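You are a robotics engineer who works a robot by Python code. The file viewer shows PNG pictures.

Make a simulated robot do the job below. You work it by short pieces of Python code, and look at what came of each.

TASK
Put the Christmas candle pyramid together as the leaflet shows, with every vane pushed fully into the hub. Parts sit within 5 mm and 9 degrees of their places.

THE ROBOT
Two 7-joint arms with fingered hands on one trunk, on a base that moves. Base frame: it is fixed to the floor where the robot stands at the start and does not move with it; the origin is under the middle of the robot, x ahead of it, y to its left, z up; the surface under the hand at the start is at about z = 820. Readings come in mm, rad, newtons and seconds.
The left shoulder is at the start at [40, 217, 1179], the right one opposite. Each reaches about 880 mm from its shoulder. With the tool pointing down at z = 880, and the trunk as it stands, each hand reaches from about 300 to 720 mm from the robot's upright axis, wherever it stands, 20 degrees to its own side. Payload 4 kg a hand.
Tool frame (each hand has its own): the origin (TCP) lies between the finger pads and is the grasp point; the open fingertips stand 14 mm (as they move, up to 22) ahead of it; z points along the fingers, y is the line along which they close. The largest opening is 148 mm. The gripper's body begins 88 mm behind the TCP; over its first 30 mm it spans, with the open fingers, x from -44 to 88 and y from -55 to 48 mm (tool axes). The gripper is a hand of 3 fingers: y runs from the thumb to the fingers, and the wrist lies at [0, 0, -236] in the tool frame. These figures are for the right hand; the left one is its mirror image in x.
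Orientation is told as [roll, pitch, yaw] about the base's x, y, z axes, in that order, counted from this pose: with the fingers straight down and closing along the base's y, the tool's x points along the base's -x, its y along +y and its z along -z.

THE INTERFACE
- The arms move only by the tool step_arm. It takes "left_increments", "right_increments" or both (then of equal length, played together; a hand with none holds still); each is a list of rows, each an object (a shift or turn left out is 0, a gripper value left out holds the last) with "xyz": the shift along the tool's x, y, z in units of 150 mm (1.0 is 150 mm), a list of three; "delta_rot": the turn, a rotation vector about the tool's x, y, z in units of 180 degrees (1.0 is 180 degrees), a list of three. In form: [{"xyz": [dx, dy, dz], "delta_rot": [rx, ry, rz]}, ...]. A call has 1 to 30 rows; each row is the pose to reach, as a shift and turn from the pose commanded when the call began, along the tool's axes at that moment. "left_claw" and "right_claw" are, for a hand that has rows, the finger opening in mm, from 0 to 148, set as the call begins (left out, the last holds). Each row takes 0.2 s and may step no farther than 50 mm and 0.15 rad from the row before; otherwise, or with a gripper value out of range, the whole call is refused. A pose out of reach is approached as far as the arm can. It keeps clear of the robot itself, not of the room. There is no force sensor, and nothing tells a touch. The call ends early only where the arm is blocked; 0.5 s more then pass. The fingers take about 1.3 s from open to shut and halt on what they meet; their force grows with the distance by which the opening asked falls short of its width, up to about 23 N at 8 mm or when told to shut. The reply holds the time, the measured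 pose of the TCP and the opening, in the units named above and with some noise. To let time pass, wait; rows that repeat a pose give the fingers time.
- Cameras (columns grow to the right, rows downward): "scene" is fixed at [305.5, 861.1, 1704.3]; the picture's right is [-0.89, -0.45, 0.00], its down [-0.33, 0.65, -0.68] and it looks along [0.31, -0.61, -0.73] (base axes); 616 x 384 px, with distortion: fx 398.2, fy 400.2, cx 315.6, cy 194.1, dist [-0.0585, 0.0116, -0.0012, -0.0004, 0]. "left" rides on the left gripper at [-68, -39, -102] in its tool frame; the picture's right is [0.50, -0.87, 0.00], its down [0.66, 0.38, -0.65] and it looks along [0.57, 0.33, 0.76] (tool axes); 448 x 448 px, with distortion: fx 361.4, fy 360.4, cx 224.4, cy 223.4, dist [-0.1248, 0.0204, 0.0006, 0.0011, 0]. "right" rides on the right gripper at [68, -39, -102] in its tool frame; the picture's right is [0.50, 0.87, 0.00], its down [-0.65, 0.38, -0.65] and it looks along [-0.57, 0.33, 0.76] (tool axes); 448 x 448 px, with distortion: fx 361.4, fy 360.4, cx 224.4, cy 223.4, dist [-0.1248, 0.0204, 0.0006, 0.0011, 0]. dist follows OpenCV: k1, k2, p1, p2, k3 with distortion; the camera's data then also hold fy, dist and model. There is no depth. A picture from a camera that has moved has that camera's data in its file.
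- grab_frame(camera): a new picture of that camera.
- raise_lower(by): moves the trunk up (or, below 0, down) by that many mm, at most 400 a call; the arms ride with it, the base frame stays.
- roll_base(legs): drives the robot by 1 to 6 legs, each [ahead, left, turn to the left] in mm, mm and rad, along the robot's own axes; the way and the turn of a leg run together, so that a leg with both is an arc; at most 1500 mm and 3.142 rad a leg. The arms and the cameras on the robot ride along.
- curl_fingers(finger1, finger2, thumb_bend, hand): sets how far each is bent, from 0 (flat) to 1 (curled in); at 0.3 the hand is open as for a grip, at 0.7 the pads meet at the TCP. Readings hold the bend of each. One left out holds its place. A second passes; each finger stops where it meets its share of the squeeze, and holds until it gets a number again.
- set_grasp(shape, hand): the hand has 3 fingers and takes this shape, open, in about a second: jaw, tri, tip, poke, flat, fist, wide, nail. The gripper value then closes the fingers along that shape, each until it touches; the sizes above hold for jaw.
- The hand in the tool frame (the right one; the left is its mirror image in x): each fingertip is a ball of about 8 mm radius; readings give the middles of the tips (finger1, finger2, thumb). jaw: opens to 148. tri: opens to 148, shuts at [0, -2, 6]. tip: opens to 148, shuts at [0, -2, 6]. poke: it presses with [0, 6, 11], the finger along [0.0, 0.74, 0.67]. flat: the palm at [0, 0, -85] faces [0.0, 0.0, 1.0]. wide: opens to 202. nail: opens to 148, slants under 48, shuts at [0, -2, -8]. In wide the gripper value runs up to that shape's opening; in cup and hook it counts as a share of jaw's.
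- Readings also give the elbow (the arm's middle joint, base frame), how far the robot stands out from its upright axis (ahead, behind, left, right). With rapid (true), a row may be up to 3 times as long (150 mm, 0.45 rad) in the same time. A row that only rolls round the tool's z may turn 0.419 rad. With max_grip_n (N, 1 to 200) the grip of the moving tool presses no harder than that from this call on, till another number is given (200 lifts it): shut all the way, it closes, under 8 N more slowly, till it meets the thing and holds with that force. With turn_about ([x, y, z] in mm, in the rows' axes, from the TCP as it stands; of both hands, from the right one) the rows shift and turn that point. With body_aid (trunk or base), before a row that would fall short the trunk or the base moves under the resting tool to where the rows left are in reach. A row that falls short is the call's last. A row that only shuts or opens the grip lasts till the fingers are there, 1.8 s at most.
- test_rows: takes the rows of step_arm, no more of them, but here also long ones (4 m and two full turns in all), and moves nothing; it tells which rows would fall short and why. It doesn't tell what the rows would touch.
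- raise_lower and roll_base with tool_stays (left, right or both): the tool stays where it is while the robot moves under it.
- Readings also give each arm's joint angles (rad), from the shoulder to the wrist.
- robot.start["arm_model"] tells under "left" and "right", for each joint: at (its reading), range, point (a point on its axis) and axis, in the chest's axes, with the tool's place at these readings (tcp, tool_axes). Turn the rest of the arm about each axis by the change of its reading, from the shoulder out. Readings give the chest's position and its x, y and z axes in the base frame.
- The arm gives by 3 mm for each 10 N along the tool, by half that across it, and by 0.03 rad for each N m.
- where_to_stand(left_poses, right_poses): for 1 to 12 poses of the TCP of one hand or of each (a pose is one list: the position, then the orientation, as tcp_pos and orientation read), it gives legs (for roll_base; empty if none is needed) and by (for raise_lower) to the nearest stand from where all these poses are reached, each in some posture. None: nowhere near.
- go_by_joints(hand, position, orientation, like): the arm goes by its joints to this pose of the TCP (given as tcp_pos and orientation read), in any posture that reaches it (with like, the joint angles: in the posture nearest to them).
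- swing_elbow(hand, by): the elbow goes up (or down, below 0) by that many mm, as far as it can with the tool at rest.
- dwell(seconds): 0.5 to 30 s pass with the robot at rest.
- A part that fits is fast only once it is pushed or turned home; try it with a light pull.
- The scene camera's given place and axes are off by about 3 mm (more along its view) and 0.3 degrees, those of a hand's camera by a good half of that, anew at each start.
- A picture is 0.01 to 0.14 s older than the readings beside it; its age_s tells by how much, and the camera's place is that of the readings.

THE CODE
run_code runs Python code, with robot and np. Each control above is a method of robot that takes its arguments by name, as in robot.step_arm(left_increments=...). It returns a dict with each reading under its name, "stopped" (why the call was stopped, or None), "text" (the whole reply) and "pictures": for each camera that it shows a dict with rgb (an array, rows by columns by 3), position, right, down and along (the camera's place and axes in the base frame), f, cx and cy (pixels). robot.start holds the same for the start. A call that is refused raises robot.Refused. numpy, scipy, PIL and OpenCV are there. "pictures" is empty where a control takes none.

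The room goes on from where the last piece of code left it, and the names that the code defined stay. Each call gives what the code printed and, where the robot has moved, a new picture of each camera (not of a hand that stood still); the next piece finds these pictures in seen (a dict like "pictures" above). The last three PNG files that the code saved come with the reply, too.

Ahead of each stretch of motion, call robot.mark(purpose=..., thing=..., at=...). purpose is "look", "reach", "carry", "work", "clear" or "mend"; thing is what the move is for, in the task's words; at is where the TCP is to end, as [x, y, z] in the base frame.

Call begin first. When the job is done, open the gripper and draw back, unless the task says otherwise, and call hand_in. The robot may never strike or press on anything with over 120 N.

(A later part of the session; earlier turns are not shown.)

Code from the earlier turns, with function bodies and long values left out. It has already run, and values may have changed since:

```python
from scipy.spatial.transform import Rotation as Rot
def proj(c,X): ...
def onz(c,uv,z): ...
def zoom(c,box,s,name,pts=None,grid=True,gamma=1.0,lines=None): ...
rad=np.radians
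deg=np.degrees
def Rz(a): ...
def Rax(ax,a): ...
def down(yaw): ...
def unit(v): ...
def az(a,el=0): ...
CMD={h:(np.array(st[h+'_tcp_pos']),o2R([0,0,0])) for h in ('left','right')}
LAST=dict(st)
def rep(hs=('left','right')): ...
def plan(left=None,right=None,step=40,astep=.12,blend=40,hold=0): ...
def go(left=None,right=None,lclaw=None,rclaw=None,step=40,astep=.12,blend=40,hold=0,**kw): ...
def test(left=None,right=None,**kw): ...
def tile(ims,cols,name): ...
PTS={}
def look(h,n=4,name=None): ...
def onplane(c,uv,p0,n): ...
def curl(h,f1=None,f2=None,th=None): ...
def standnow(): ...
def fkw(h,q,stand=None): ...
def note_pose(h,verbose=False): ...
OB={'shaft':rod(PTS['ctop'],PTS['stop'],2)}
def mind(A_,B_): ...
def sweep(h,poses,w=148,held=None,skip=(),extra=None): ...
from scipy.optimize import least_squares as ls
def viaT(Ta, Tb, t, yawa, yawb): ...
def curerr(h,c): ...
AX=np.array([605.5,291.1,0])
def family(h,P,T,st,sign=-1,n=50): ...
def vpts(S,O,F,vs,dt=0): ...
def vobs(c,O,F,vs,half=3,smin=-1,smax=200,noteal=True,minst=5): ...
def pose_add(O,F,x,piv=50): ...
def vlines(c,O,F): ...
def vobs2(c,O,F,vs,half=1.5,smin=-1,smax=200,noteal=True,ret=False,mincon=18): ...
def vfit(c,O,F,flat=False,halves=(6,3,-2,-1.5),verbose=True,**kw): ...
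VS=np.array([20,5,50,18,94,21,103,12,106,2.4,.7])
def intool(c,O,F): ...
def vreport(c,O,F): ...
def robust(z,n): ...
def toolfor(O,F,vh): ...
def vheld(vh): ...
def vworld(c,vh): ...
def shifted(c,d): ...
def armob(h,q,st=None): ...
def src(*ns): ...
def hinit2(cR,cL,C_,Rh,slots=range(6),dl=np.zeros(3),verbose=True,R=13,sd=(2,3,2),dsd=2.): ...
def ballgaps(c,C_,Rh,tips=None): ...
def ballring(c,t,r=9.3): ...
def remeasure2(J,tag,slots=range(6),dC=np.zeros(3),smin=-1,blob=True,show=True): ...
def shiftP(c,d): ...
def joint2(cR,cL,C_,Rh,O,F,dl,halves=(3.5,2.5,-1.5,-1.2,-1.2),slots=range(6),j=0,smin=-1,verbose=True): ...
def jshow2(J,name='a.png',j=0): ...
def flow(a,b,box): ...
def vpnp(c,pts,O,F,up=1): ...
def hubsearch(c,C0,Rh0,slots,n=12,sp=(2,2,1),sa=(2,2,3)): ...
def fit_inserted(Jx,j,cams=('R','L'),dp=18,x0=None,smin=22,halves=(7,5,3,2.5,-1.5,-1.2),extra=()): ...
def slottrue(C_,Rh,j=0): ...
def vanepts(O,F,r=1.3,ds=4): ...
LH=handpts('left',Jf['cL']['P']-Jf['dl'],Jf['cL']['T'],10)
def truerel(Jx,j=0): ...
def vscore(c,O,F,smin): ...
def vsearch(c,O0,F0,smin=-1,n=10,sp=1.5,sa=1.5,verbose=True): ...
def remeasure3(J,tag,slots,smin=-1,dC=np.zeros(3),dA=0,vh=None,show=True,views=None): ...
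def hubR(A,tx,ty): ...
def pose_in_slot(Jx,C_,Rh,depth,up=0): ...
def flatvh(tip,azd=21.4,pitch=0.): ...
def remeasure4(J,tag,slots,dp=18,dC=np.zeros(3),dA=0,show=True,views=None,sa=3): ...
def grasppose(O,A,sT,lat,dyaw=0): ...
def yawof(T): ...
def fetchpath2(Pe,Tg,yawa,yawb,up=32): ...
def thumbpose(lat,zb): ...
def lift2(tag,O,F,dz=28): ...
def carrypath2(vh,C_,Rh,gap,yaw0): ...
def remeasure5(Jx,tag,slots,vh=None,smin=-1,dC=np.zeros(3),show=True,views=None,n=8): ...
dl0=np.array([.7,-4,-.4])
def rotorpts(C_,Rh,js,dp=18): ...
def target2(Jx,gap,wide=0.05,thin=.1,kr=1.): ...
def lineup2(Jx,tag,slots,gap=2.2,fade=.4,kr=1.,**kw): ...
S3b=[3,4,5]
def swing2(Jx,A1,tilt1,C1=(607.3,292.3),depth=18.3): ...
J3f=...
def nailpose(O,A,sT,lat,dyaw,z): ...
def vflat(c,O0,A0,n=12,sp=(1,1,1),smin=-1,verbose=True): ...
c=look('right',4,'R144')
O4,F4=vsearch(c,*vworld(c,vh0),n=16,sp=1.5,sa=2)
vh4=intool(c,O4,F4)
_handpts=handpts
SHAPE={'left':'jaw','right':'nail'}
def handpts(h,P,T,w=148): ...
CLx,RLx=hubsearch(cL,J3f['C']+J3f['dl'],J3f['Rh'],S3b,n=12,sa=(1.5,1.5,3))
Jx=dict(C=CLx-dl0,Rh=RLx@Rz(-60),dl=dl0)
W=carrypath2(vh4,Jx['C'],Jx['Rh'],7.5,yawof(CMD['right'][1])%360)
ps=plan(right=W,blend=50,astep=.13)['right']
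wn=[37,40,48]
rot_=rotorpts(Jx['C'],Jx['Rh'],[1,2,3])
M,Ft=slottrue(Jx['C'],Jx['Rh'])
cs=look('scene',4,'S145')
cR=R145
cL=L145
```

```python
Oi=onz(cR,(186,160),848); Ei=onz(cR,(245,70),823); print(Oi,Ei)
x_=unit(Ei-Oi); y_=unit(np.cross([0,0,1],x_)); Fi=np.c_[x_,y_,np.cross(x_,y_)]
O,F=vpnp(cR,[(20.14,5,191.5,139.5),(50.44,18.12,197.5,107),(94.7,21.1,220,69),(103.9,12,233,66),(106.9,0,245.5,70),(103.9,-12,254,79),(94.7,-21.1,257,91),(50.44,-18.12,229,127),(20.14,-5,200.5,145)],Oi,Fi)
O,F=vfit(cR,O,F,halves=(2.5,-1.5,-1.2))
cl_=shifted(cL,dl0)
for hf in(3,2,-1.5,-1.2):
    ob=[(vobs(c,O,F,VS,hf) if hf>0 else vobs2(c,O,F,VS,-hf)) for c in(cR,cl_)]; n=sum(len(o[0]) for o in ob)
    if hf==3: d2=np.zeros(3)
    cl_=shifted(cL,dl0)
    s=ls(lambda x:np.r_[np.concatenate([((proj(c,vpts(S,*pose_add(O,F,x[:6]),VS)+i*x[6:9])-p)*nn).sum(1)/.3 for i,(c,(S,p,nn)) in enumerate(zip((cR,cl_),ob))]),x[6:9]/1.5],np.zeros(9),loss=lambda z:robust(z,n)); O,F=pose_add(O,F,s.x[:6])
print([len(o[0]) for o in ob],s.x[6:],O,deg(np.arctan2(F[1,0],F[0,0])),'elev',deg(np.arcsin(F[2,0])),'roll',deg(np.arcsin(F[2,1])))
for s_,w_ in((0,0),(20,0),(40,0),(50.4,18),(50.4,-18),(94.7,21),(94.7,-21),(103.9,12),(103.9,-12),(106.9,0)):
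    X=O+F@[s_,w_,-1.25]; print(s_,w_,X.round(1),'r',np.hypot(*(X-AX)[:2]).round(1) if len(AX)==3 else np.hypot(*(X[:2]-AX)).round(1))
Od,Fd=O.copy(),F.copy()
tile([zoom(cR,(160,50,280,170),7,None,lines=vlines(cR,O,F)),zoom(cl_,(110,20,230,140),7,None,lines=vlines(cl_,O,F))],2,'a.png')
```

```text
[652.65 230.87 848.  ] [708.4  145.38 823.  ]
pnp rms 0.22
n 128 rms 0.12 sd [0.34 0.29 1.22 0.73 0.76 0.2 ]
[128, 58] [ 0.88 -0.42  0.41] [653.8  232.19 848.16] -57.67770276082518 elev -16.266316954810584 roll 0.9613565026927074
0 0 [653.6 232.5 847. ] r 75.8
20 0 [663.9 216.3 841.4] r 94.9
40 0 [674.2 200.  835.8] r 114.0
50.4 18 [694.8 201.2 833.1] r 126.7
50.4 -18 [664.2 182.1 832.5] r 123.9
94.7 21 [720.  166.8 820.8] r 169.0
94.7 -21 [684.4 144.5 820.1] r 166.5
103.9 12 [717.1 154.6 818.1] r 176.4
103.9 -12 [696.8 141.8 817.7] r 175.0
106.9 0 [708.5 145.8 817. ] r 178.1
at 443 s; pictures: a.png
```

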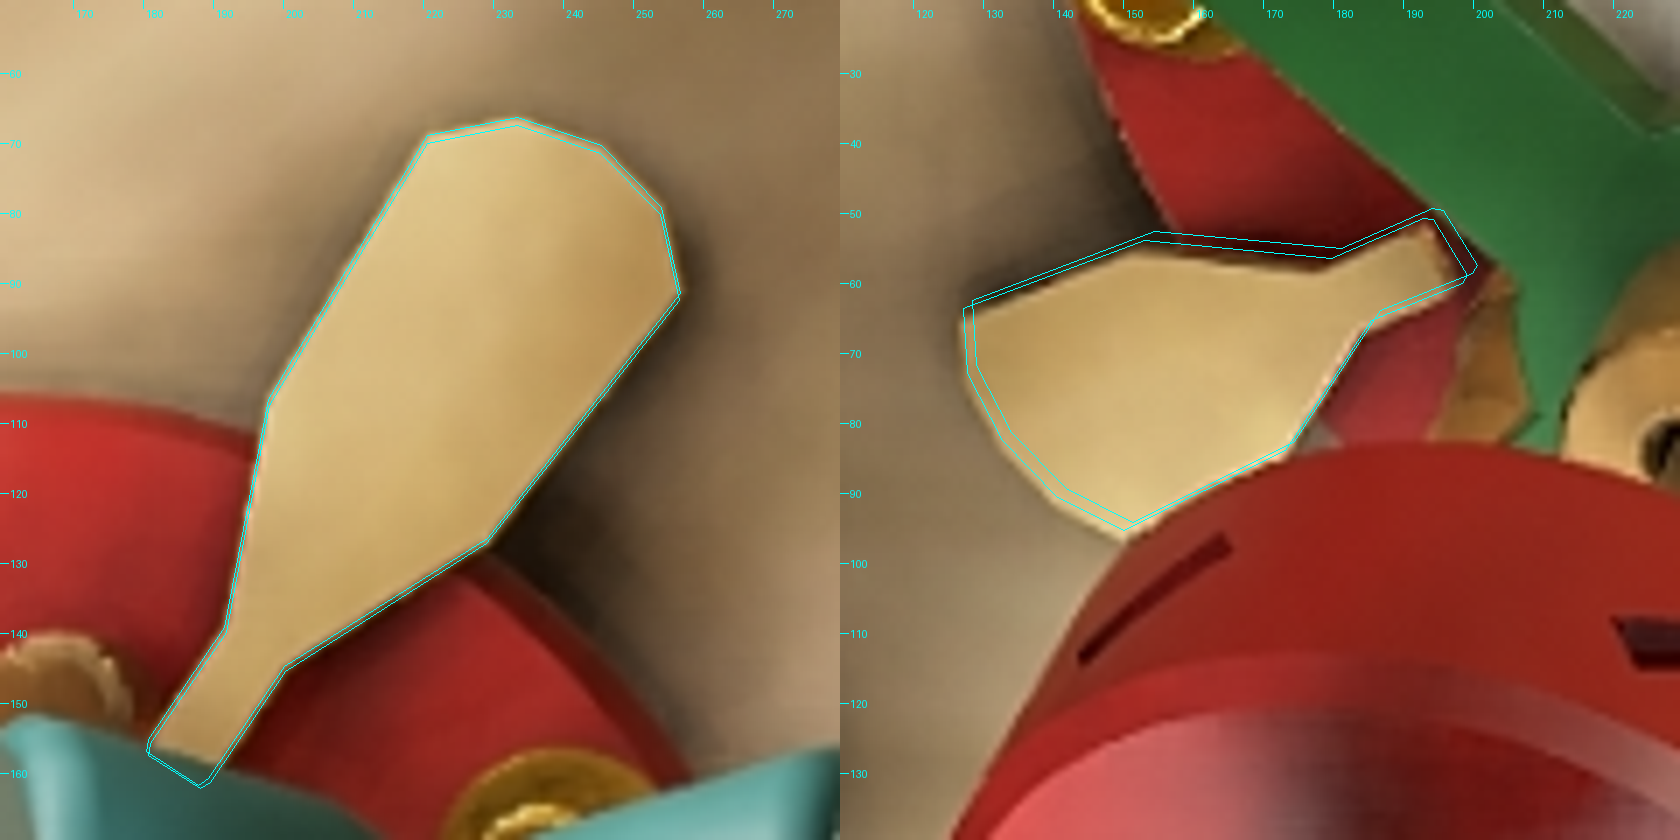

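```python
SHAPE['right']='jaw'
dv=unit(cR['position']-Od); Od2=Od+dv*(820.0-817.0)/dv[2]; print(Od2)
Ad=deg(np.arctan2(Fd[1,0],Fd[0,0]))
CLx,RLx=hubsearch(cL,Jx['C']+dl0,Jx['Rh'],S4,n=6,sa=(1,1,1)); Jx=dict(C=CLx-dl0,Rh=RLx,dl=dl0); rot_=rotorpts(Jx['C'],Jx['Rh'],[1,2,3])
basepts_=np.array([[*(np.array(AX)[:2]+r*az(a)[:2]),z,3] for r,z in((117,836.7),(117,828),(108,836.7),(98,836.7)) for a in np.arange(270,350,2.)])
def sidegrasp(O,F,sc,theta,third='f1',dyaw=0,rs=30):
    A_=deg(np.arctan2(F[1,0],F[0,0])); yaw={'f1':A_-150,'th_in':A_-90,'f2_in':A_+150,'f1_in':A_+30}[third]+dyaw
    T=Rax(az(A_+90),-theta)@down(yaw); T=Rot.from_rotvec(az(A_+90)*rad(theta)).as_matrix()@down(yaw)
    u={'f1':30,'f1_in':30,'th_in':270,'f2_in':150}[third]
    mid=-az(u)*rs/2+[0,0,6]; return O+F[:,0]*sc-T@mid,T
st=standnow()
for third,th in(('f1',4),('f1',8),('f2_in',30),('th_in',30)):
    P,T=sidegrasp(Od2,Fd,60,th,third); S=family('right',P,T,st,-1,30)
    print(third,th,P.round(),T[:,2].round(2),'balls',[(P+T@[*(az(a)*r)[:2],6]).round(1).tolist() for a,r in((30,42),(150,37),(270,37))],len(S))
    sweep('right',[(P,T)],[68,58,58],extra=dict(rotor=rot_,base=basepts_,LH=LH))
    for q in S[::max(1,len(S)//3)]: print('   ',q.round(2),round(mind(armob('right',q),rot_)),fkw('right',q)[2].round())
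```

```text
[653.49 231.37 851.16]
score 85.1 98 hub [ 610.1  288.9 1045.4] az 272.4 tilt [4.5 1.3]
f1 4 [693. 170. 839.] [-0.04  0.06 -1.  ] balls [[714.7, 134.7, 830.4], [655.3, 168.5, 834.6], [709.5, 202.8, 834.6]] 8
closest [('base', (np.float64(2.8), 0)), ('cs_a', (np.float64(14.4), 0)), ('rotor', (np.float64(28.1), 0)), ('cross', (np.float64(32.2), 0)), ('pb', (np.float64(36.0), 0))] of 1
    [ 0.93  0.65 -1.13  1.31  1.66 -1.7  -2.35] 30 [ 619. -108. 1118.]
    [ 0.6   0.08  0.13  1.31  1.02 -2.47 -2.6 ] 30 [ 484.   -7. 1008.]
    [ 0.81 -0.3   0.88  1.31  0.04 -2.15  2.92] 30 [ 427.  105. 1060.]
    [ 0.93 -0.37  1.14  1.31 -0.27 -1.96  2.69] 30 [ 424.  133. 1093.]
f1 8 [693. 169. 838.] [-0.07  0.12 -0.99] balls [[714.5, 135.0, 826.4], [655.4, 168.5, 834.8], [709.5, 202.8, 834.8]] 8
closest [('base', (np.float64(3.1), 0)), ('cs_a', (np.float64(15.7), 0)), ('ps_b', (np.float64(37.8), 0)), ('rotor', (np.float64(39.3), 0)), ('pb', (np.float64(40.4), 0))] of 1
    [ 1.57  0.57 -2.43  1.31  2.22 -0.76 -2.75] 42 [ 649.  -47. 1268.]
    [ 1.31  0.71 -1.86  1.31  1.9  -1.14 -2.53] 42 [ 650.  -97. 1205.]
    [ 0.59  0.22 -0.04  1.31  1.25 -2.37 -2.52] 42 [ 511.  -45. 1010.]
    [ 0.89 -0.32  1.05  1.31 -0.06 -2.09  2.78] 42 [ 432.  118. 1077.]
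f2_in 30 [679. 191. 847.] [-0.27  0.42 -0.87] balls [[656.3, 158.9, 831.4], [660.2, 220.8, 860.4], [713.0, 197.3, 832.6]] 8
closest [('pb', (np.float64(2.6), 0)), ('ps_b', (np.float64(8.4), 0)), ('cand1', (np.float64(11.1), 0)), ('base', (np.float64(13.5), 0)), ('disc', (np.float64(24.8), 0))] of 1
    [ 1.39  0.75 -2.13  1.25  2.53 -0.73 -2.19] 90 [ 656. -111. 1224.]
    [ 0.56  0.24  0.13  1.25  1.48 -2.24 -1.65] 90 [ 512.  -60. 1005.]
    [ 1.16 -0.26  1.66  1.25 -0.21 -2.05 -2.8 ] 81 [ 481.  132. 1143.]
    [ 1.55 -0.04  2.51  1.25 -1.19 -1.31  2.97] 89 [ 556.  109. 1259.]
th_in 30 [679. 191. 847.] [-0.27  0.42 -0.87] balls [[717.8, 197.8, 831.4], [658.8, 163.0, 832.6], [660.2, 220.8, 860.4]] 7
closest [('pb', (np.float64(2.6), 0)), ('ps_b', (np.float64(8.4), 0)), ('base', (np.float64(10.7), 0)), ('disc', (np.float64(24.8), 0)), ('cross', (np.float64(27.4), 0))] of 1
    [ 1.29  0.78 -1.92  1.25  2.36 -0.83  2.13] 90 [ 653. -125. 1204.]
    [ 0.59  0.11  0.36  1.25  1.34 -2.41  2.5 ] 90 [ 491.  -22. 1005.]
    [ 1.15 -0.26  1.65  1.25 -0.2  -2.05  1.4 ] 81 [ 481.  132. 1142.]
    [ 1.5  -0.1   2.38  1.25 -1.03 -1.44  0.93] 87 [ 541.  121. 1243.]
at 443 s; pictures: none, as the robot has not moved
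```

```python
Pg,Tg=sidegrasp(Od2,Fd,61,4,'f1',rs=30); P,T=CMD['right']; ya=yawof(T)%360; yb=Ad+360-150
Ph=Pg+az(Ad)*10+[0,0,38]
W=[(np.array([660,125,1020.]),viaT(T,Tg,.4,ya,yb)),(np.array([705,128,950.]),viaT(T,Tg,.9,ya,yb)),(Ph,Tg,22)]
ps=plan(right=W,blend=40,astep=.12)['right']
sweep('right',ps,[66,54,54],extra=dict(rotor=rot_,base=basepts_,LH=LH)); r=test(right=W,blend=40,astep=.12)
if 'every row' in r['text']:
    robot.mark(purpose='mend',thing='vane',at=Pg.tolist())
    curl('right',.52,.555,.555)
    go(right=W,blend=40,astep=.12,max_grip_n=8)
    c=look('right',4,'R146'); note_pose('right',True); rep(('right',)); print(LAST['right_fingertips'])
    O,F=vsearch(c,Od2,Fd,n=12,sp=1.5,sa=1); print(O,deg(np.arctan2(F[1,0],F[0,0])),'elev',deg(np.arcsin(F[2,0])),'roll',deg(np.arcsin(F[2,1])),O+F@[106.9,0,-1.25])
    zoom(c,(40,20,400,300),4,'a.png',lines=vlines(c,O,F))
```

```text
closest [('rotor', (np.float64(30.0), 10)), ('base', (np.float64(33.0), 10)), ('cand1', (np.float64(34.6), 7)), ('cs_a', (np.float64(42.3), 10)), ('cross', (np.float64(48.2), 10))] of 11
11 rows: every row is in reach
right fingertips at the last pose, as now bent (base frame): [[703.0, 154.0, 884.0], [691.0, 159.0, 884.0], [703.0, 168.0, 885.0]]
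right width 21.2 [[18.5, 10.6, 0.4], [-20.1, 11.1, 0.5], [0.2, -18.7, -7.0]] [0.64, 0.64, 0.58] t 444.9
right cam-cmd [ 1.76 -1.31  2.25] [-0.19 -0.07  0.15] read-cmd [ 0.03 -1.44  2.69]
right tcp [698.4 159.  879.7] err [-0.05 -1.31  2.5 ] rot err [-0.23 -0.21  0.19] w 51.1 q [0.897, 0.684, -0.955, 1.424, 1.712, -1.922, -2.248]
t 447.7 base [112.7, -26.7, 0.798] chest [119.3, -24.6, 1289.7]
[[36.0, 19.5, 5.8], [-30.9, 18.7, 5.6], [-0.6, -36.4, 5.9]]
vane score 97.8
[653.49 231.03 853.31] -57.274716726750675 elev -18.591928541852752 roll 0.23794128896859573 [708.06 146.13 818.04]
at 448 s; pictures: scene, right, a.png
```

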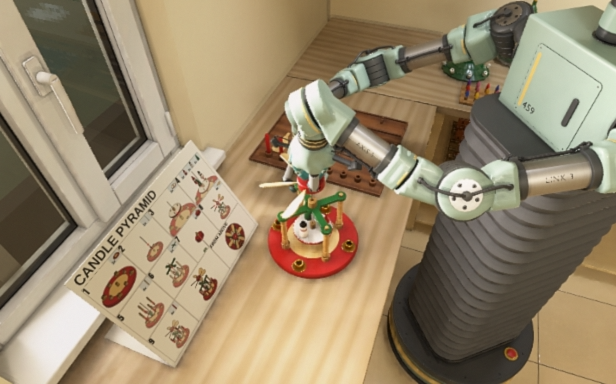

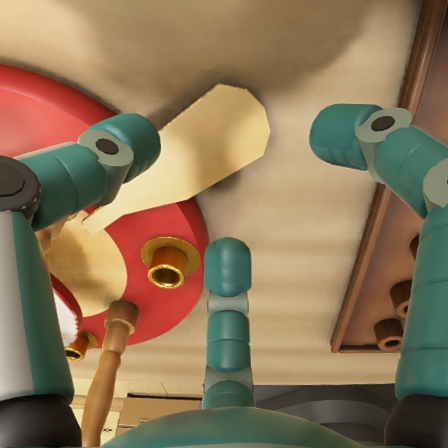

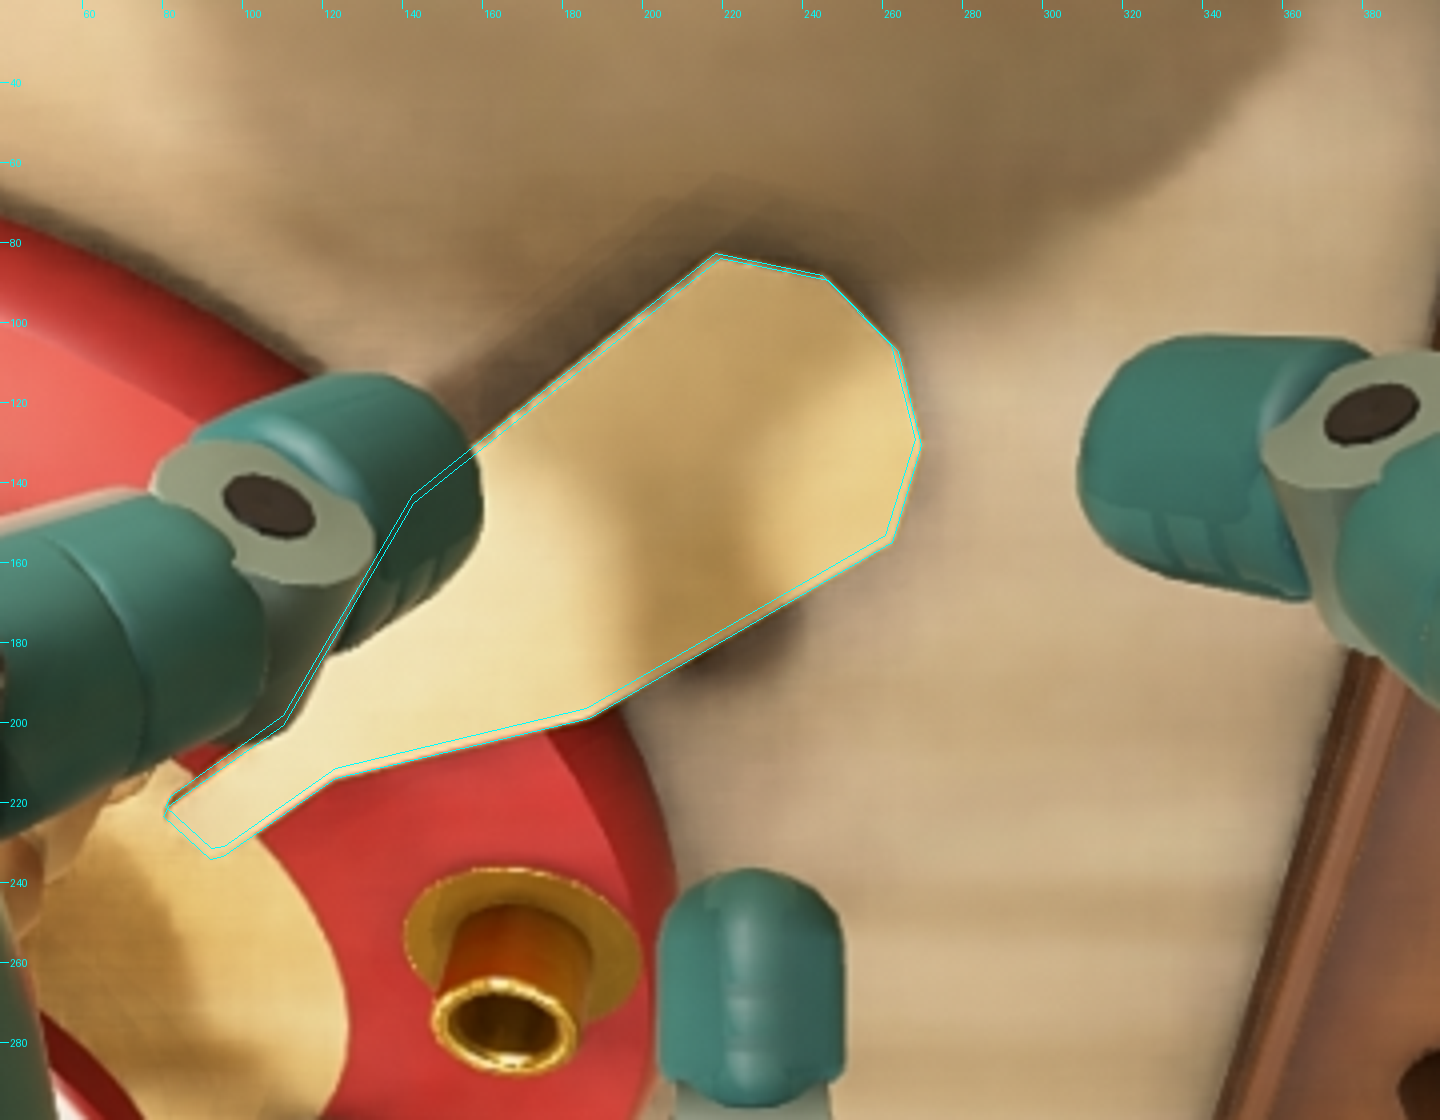

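```python
Od3,Fd3=O.copy(),F.copy()
Pg,Tg=sidegrasp(Od3,Fd3,62.5,6,'f1',rs=29); d=(CMD['right'][0]-c['P'])+.6*curerr('right',c); print(d)
sweep('right',[(Pg,Tg)],[66,55,56],extra=dict(rotor=rot_,base=basepts_))
robot.mark(purpose='mend',thing='vane',at=(Pg+d).tolist())
go(right=[(Pg+d+az(Ad)*2+[0,0,14],Tg,14),(Pg+d,Tg,5)],blend=3)
c=look('right',4,'R147'); O,F=vsearch(c,Od3,Fd3,n=10,sp=1,sa=.7); vreport(c,O,F); print(O,c['P'],Pg)
print([(F.T@(c['P']+c['T']@np.array(t)-O)).round(1).tolist() for t in LAST['right_fingertips']])
zoom(c,(20,80,420,340),4,'a.png',lines=vlines(c,O,F))
```

```text
[-1.19  0.43 -0.69]
closest [('base', (np.float64(4.6), 0)), ('cs_a', (np.float64(17.3), 0)), ('rotor', (np.float64(34.9), 0)), ('cross', (np.float64(37.8), 0)), ('ps_b', (np.float64(38.5), 0))] of 1
vane score 113.2
tip in tool [-65.2  -36.04  -7.75] axis az 29.79 pitch(tip down +) -12.46 roll 0.68
[652.52 231.16 853.63] [693.11 170.05 838.55] [693.65 168.53 837.83]
[[116.9, 0.9, 10.5], [58.5, -30.5, -0.4], [57.5, 32.4, -1.7]]
at 450 s; pictures: scene, right, a.png
```

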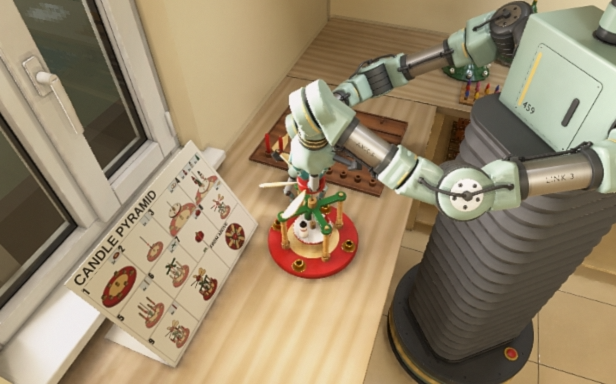

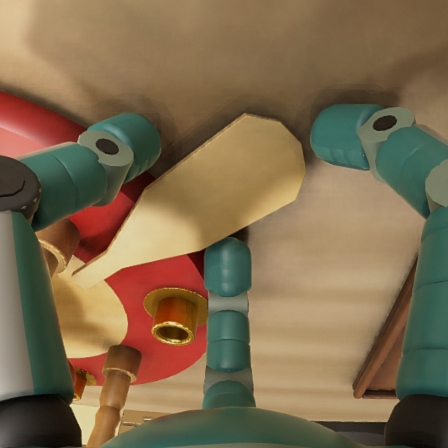

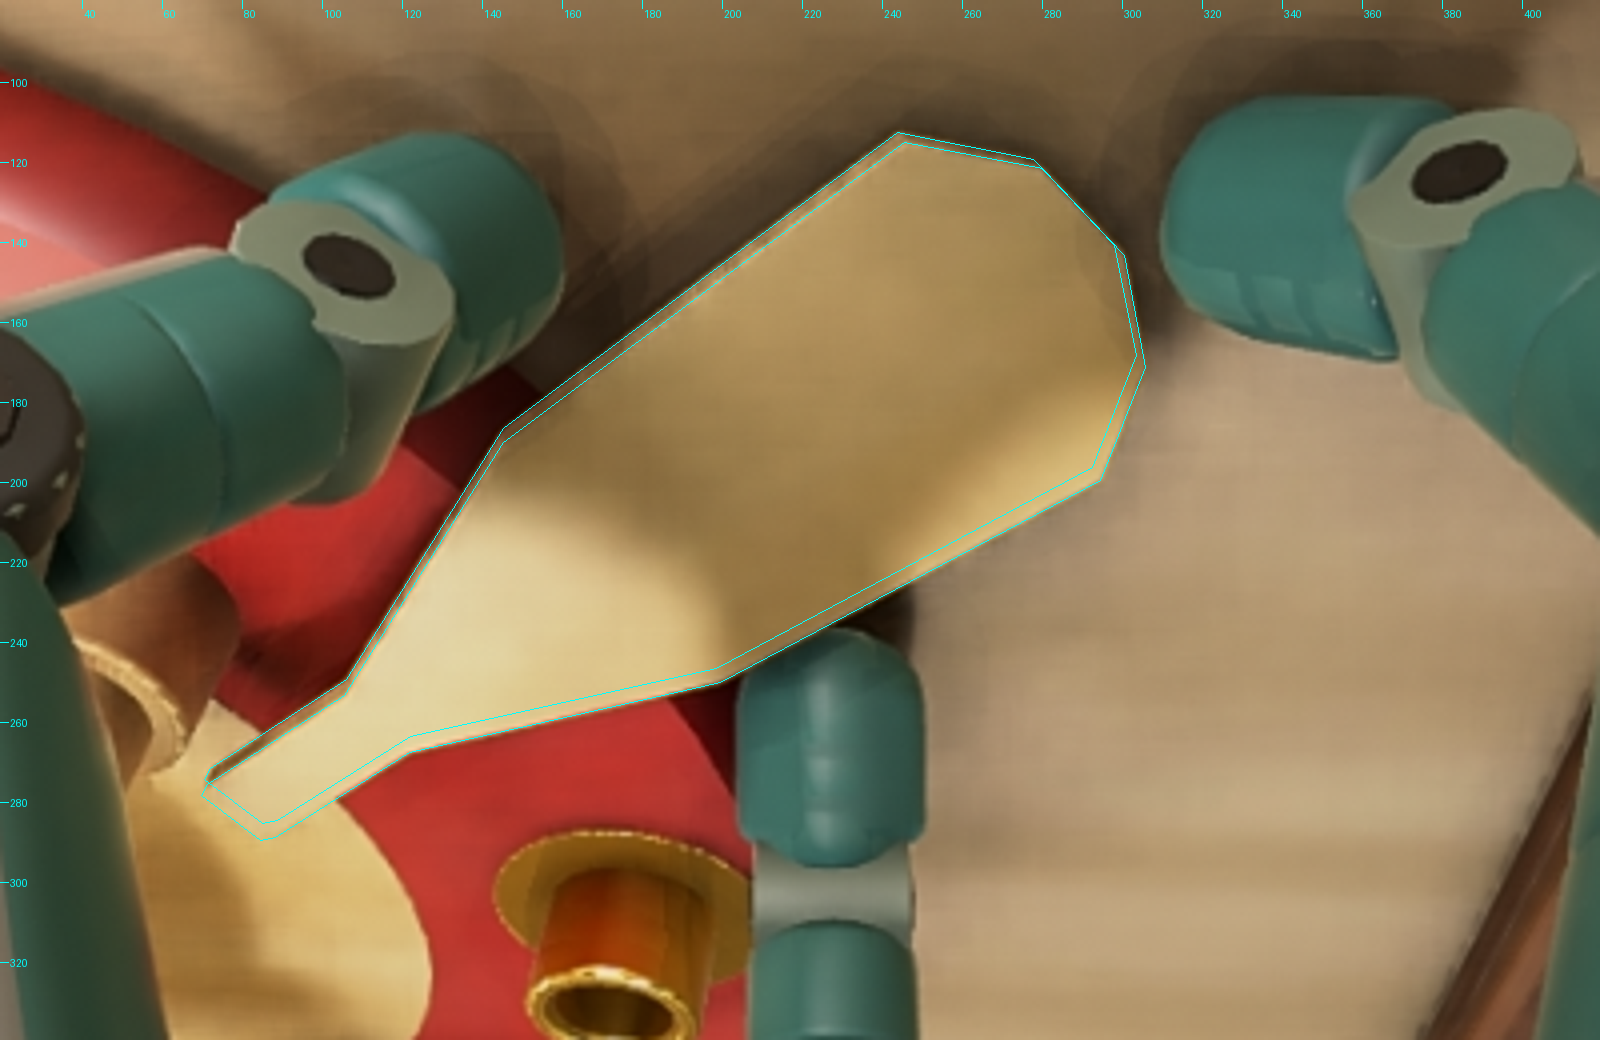

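```python
curl('right',f2=.605,th=.605)
c0=look('right',3,'R148'); O0,F0=vsearch(c0,O,F,n=10,sp=1.5,sa=1.5); vreport(c0,O0,F0); print([(F0.T@(c0['P']+c0['T']@np.array(t)-O0)).round(1).tolist() for t in LAST['right_fingertips']])
zoom(c0,(20,80,420,340),4,'a.png',lines=vlines(c0,O0,F0))
```

```text
right width 42.8 [[35.7, 20.0, 6.5], [-24.8, 16.0, 6.6], [-0.4, -25.1, 5.6]] [0.52, 0.58, 0.6] t 451.1
vane score 100.9
tip in tool [-63.67 -33.97  -6.62] axis az 29.9 pitch(tip down +) -11.26 roll 1.46
[[113.4, 3.0, 9.1], [60.1, -24.0, -0.9], [60.5, 23.8, -1.0]]
at 451 s; pictures: scene, right, a.png
```

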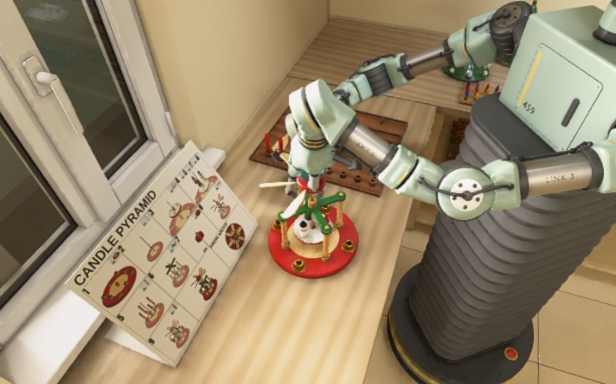

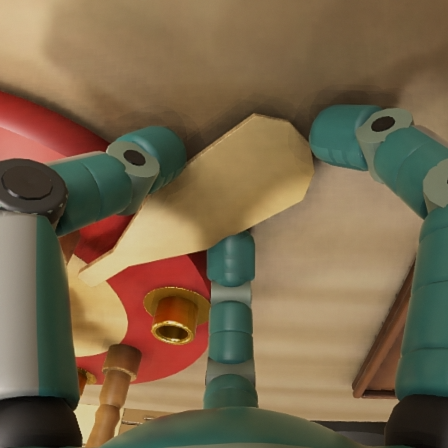

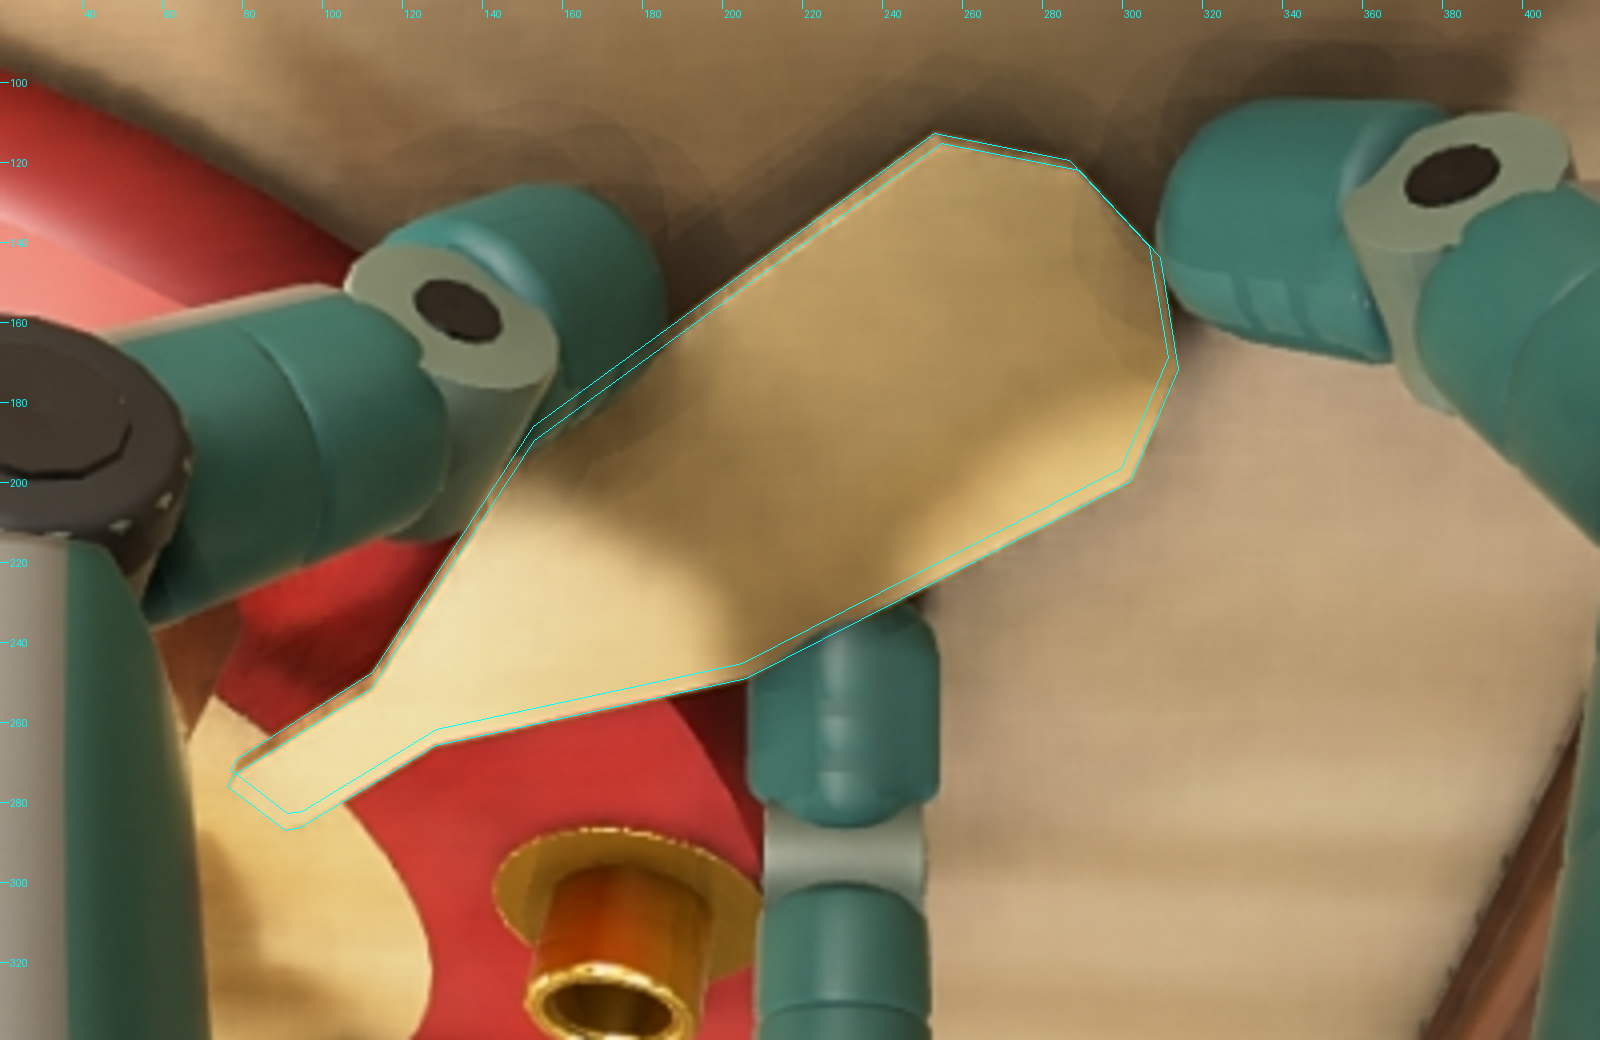

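```python
P,T=CMD['right']; W=[(P+[0,0,8]+az(Ad)*2,T,4),(P+[0,0,22]+az(Ad)*14,T,9),(P+[0,0,40]+az(Ad-25)*45,T,14)]
robot.mark(purpose='mend',thing='vane',at=W[-1][0].tolist())
go(right=W,blend=5)
c=look('right',4,'R149'); O,F=vsearch(c,*vworld(c,intool(c0,O0,F0)),n=10); vreport(c,O,F); print([(F.T@(c['P']+c['T']@np.array(t)-O)).round(1).tolist() for t in LAST['right_fingertips']])
vh4=intool(c,O,F)
zoom(c,(20,80,420,340),4,'a.png',lines=vlines(c,O,F))
M,Ft=slottrue(Jx['C'],Jx['Rh']); Pi,Ti=toolfor(M-Ft[:,0]*22,Ft,vh4); sweep('right',[(Pi,Ti)],[66,43,35],extra=dict(LH=LH,rotor=rot_)); print(Ti[:,2],Pi-236*Ti[:,2])
print([q.round(2) for q in family('right',Pi,Ti,st,-1,20)][::2])
```

```text
vane score 93.6
tip in tool [-62.59 -35.51  -7.91] axis az 31.91 pitch(tip down +) -12.96 roll 2.84
[[113.6, 4.8, 11.3], [60.9, -24.3, -1.5], [59.6, 23.8, -2.1]]
closest [('LH', (np.float64(-8.3), 0)), ('hub', (np.float64(23.8), 0)), ('rotor', (np.float64(33.5), 0)), ('shaft', (np.float64(52.5), 0)), ('pa', (np.float64(64.6), 0))] of 1
[ 0.47 -0.31 -0.83] [ 501.95  284.81 1257.3 ]
[array([ 1.67,  0.35, -1.82,  1.67,  2.29, -2.4 , -0.73]), array([ 1.54,  0.37, -1.63,  1.67,  2.46, -2.76, -0.48])]
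at 453 s; pictures: scene, right, a.png
```

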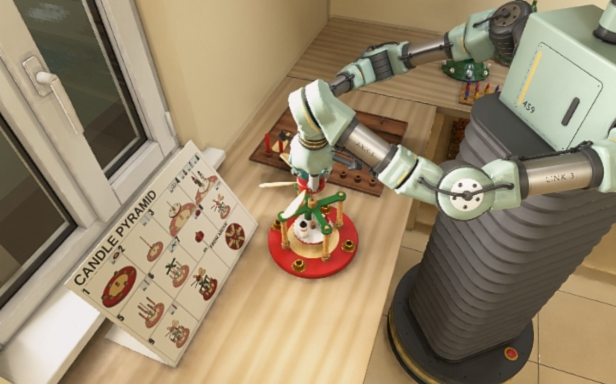

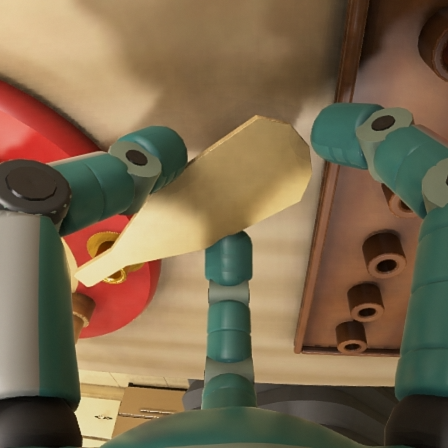

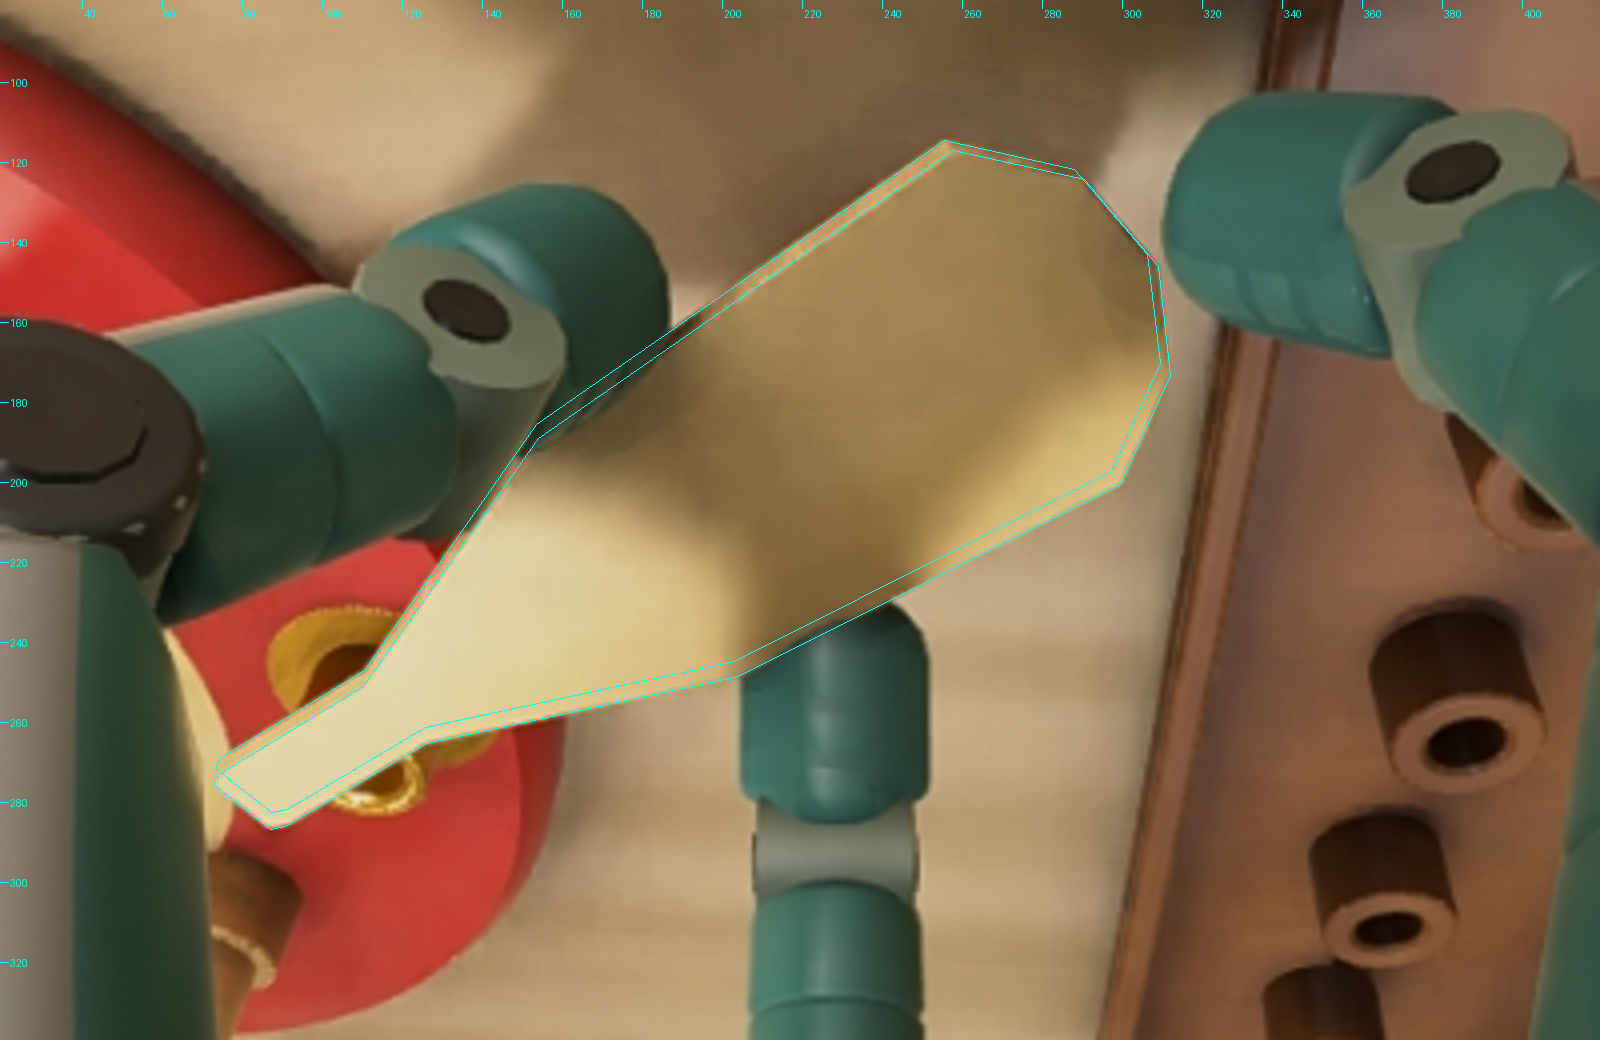

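```python
cS=look('scene',4); cR=look('right',4,'R150')
O,F=vworld(cR,vh4); print(O,F)
print(CMD['right'], LAST['right_fingertips'])
zoom(cS,(0,0,616,384),2,'a.png'); zoom(cR,(0,0,448,448),2,'b.png',lines=vlines(cR,O,F))
print({k:np.shape(v) for k,v in OB.items()}); print(PTS)
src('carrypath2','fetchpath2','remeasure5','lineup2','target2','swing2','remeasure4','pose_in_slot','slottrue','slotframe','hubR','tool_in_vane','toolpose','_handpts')
```

```text
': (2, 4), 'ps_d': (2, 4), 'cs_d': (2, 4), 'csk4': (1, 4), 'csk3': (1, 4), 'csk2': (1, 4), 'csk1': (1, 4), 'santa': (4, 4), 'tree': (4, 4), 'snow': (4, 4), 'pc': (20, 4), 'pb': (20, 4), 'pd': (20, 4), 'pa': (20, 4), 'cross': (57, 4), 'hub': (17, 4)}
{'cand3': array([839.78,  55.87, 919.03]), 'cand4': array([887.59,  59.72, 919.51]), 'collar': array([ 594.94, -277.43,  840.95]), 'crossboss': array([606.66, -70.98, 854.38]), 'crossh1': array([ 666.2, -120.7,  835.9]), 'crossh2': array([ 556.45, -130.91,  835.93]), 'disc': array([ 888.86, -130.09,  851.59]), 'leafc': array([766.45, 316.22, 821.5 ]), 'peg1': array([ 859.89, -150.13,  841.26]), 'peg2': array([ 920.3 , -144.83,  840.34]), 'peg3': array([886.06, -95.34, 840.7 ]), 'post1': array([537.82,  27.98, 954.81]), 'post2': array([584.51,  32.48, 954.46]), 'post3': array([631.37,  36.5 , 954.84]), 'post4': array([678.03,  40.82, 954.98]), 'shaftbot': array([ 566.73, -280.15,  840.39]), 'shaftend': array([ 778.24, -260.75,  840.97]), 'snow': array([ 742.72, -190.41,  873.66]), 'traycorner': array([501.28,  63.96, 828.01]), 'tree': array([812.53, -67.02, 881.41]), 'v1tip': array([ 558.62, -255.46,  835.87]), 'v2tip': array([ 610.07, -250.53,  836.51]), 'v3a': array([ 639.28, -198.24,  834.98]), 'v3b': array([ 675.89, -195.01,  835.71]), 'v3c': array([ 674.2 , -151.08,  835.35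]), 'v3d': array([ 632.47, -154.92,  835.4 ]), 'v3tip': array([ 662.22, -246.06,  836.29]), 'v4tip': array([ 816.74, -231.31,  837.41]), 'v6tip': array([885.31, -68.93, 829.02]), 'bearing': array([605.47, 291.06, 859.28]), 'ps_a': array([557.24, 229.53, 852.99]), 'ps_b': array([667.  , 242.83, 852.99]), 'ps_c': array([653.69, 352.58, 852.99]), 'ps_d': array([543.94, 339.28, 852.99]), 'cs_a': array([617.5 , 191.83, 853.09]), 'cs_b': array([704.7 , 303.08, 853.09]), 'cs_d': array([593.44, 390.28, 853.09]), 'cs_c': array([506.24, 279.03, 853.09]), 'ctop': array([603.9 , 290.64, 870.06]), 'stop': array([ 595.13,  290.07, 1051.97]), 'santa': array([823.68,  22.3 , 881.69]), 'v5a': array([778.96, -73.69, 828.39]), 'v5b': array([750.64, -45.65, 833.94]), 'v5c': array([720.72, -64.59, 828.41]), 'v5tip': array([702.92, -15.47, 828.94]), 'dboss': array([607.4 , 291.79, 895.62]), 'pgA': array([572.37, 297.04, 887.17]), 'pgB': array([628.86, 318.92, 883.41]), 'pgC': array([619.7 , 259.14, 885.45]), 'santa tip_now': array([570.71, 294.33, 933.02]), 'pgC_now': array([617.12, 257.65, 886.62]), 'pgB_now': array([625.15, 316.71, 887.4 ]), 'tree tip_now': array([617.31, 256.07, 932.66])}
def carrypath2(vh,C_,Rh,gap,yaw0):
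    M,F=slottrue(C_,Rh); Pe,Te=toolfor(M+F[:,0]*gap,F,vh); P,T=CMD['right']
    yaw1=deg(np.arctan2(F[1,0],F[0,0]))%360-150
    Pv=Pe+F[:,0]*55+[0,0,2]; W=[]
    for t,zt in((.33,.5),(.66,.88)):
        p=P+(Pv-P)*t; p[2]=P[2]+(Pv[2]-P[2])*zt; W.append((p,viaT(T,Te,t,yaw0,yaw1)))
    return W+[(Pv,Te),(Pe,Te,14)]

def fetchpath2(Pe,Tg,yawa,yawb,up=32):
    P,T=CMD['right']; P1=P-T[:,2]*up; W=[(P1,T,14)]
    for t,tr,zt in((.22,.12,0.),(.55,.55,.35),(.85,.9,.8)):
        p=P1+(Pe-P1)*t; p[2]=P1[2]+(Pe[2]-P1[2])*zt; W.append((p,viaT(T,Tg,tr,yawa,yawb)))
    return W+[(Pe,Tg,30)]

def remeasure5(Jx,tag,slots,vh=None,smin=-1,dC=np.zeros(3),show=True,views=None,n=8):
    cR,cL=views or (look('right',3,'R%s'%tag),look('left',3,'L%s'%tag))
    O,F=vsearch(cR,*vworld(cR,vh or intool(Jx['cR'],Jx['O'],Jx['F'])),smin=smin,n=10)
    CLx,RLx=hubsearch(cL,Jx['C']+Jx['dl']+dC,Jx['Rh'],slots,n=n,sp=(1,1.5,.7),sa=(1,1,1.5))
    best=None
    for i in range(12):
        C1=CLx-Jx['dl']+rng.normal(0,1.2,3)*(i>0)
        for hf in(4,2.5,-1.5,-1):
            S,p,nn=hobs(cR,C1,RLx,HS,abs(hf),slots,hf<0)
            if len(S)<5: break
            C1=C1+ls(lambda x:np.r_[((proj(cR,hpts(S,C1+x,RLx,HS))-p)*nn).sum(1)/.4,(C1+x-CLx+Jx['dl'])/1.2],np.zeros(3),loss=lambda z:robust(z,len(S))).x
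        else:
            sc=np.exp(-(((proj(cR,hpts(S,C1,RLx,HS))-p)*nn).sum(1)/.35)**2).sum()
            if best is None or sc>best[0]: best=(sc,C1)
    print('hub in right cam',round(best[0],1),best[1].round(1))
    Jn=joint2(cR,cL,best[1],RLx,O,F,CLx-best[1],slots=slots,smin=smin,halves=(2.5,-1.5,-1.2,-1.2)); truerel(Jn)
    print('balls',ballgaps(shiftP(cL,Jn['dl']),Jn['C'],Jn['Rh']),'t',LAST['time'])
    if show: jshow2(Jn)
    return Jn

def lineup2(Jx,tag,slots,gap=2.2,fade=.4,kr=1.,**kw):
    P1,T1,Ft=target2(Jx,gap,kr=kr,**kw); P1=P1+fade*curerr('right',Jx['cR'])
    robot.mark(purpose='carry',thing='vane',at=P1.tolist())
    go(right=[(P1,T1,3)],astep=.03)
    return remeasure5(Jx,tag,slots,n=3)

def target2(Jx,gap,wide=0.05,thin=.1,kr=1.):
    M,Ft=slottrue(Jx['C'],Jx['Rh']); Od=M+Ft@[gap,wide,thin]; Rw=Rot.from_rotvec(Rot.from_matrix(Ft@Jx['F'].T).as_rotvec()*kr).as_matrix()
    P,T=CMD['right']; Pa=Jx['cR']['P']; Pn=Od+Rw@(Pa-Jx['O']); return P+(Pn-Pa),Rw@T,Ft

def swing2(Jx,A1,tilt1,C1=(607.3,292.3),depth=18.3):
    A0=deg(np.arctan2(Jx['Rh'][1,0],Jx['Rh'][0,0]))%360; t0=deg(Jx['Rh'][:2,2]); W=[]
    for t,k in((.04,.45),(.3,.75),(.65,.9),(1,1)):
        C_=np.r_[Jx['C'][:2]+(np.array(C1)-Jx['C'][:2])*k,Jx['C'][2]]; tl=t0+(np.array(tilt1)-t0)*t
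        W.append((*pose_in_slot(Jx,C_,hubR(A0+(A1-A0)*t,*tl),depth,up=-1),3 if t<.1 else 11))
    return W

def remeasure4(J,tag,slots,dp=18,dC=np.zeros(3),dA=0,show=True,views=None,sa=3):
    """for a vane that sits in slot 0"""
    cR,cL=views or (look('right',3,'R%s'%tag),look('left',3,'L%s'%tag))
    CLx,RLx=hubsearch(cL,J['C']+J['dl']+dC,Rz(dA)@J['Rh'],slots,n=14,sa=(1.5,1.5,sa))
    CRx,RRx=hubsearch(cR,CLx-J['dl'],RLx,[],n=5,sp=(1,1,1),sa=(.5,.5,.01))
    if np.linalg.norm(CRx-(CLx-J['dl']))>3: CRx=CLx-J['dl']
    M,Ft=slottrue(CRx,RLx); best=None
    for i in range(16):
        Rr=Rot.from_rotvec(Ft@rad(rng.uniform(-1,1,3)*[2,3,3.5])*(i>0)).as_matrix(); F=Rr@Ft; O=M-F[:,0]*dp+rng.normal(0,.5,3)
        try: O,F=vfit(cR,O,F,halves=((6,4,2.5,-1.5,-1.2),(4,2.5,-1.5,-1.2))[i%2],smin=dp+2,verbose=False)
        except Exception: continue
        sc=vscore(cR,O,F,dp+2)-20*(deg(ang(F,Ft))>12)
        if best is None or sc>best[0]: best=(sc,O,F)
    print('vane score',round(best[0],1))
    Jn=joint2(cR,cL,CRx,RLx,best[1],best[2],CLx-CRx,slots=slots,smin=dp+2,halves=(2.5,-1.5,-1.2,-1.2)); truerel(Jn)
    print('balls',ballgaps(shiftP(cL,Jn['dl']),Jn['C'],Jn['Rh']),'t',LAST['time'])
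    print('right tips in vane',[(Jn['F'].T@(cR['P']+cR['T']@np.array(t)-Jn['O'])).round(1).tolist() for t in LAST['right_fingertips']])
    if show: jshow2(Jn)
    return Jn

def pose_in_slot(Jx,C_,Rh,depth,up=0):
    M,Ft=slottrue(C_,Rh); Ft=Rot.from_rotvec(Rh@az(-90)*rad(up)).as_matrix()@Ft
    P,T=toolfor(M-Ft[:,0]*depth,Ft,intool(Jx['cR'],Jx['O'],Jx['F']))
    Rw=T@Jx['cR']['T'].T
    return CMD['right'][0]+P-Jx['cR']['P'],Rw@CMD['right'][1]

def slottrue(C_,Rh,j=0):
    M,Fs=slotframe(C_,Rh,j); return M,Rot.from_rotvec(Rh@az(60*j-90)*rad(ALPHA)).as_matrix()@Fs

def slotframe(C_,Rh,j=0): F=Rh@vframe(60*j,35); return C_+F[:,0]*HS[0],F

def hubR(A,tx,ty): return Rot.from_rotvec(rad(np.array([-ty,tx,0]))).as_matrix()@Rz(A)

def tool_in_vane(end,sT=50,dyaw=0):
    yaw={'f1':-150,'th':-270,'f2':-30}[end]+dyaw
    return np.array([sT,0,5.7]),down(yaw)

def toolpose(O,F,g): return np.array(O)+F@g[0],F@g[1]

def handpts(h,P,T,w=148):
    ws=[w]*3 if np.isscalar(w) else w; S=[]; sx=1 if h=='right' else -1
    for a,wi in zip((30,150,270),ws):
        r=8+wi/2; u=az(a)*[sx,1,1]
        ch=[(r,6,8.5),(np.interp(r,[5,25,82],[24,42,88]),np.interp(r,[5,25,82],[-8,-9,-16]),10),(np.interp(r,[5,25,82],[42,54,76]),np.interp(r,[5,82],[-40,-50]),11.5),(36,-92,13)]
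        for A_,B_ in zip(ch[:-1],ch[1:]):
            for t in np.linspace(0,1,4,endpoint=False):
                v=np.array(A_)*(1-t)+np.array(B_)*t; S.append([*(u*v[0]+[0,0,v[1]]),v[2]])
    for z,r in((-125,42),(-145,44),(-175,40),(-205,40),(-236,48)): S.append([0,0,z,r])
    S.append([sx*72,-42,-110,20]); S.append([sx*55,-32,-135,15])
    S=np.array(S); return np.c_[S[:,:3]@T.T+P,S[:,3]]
at 453 s; pictures: a.png, b.png
```

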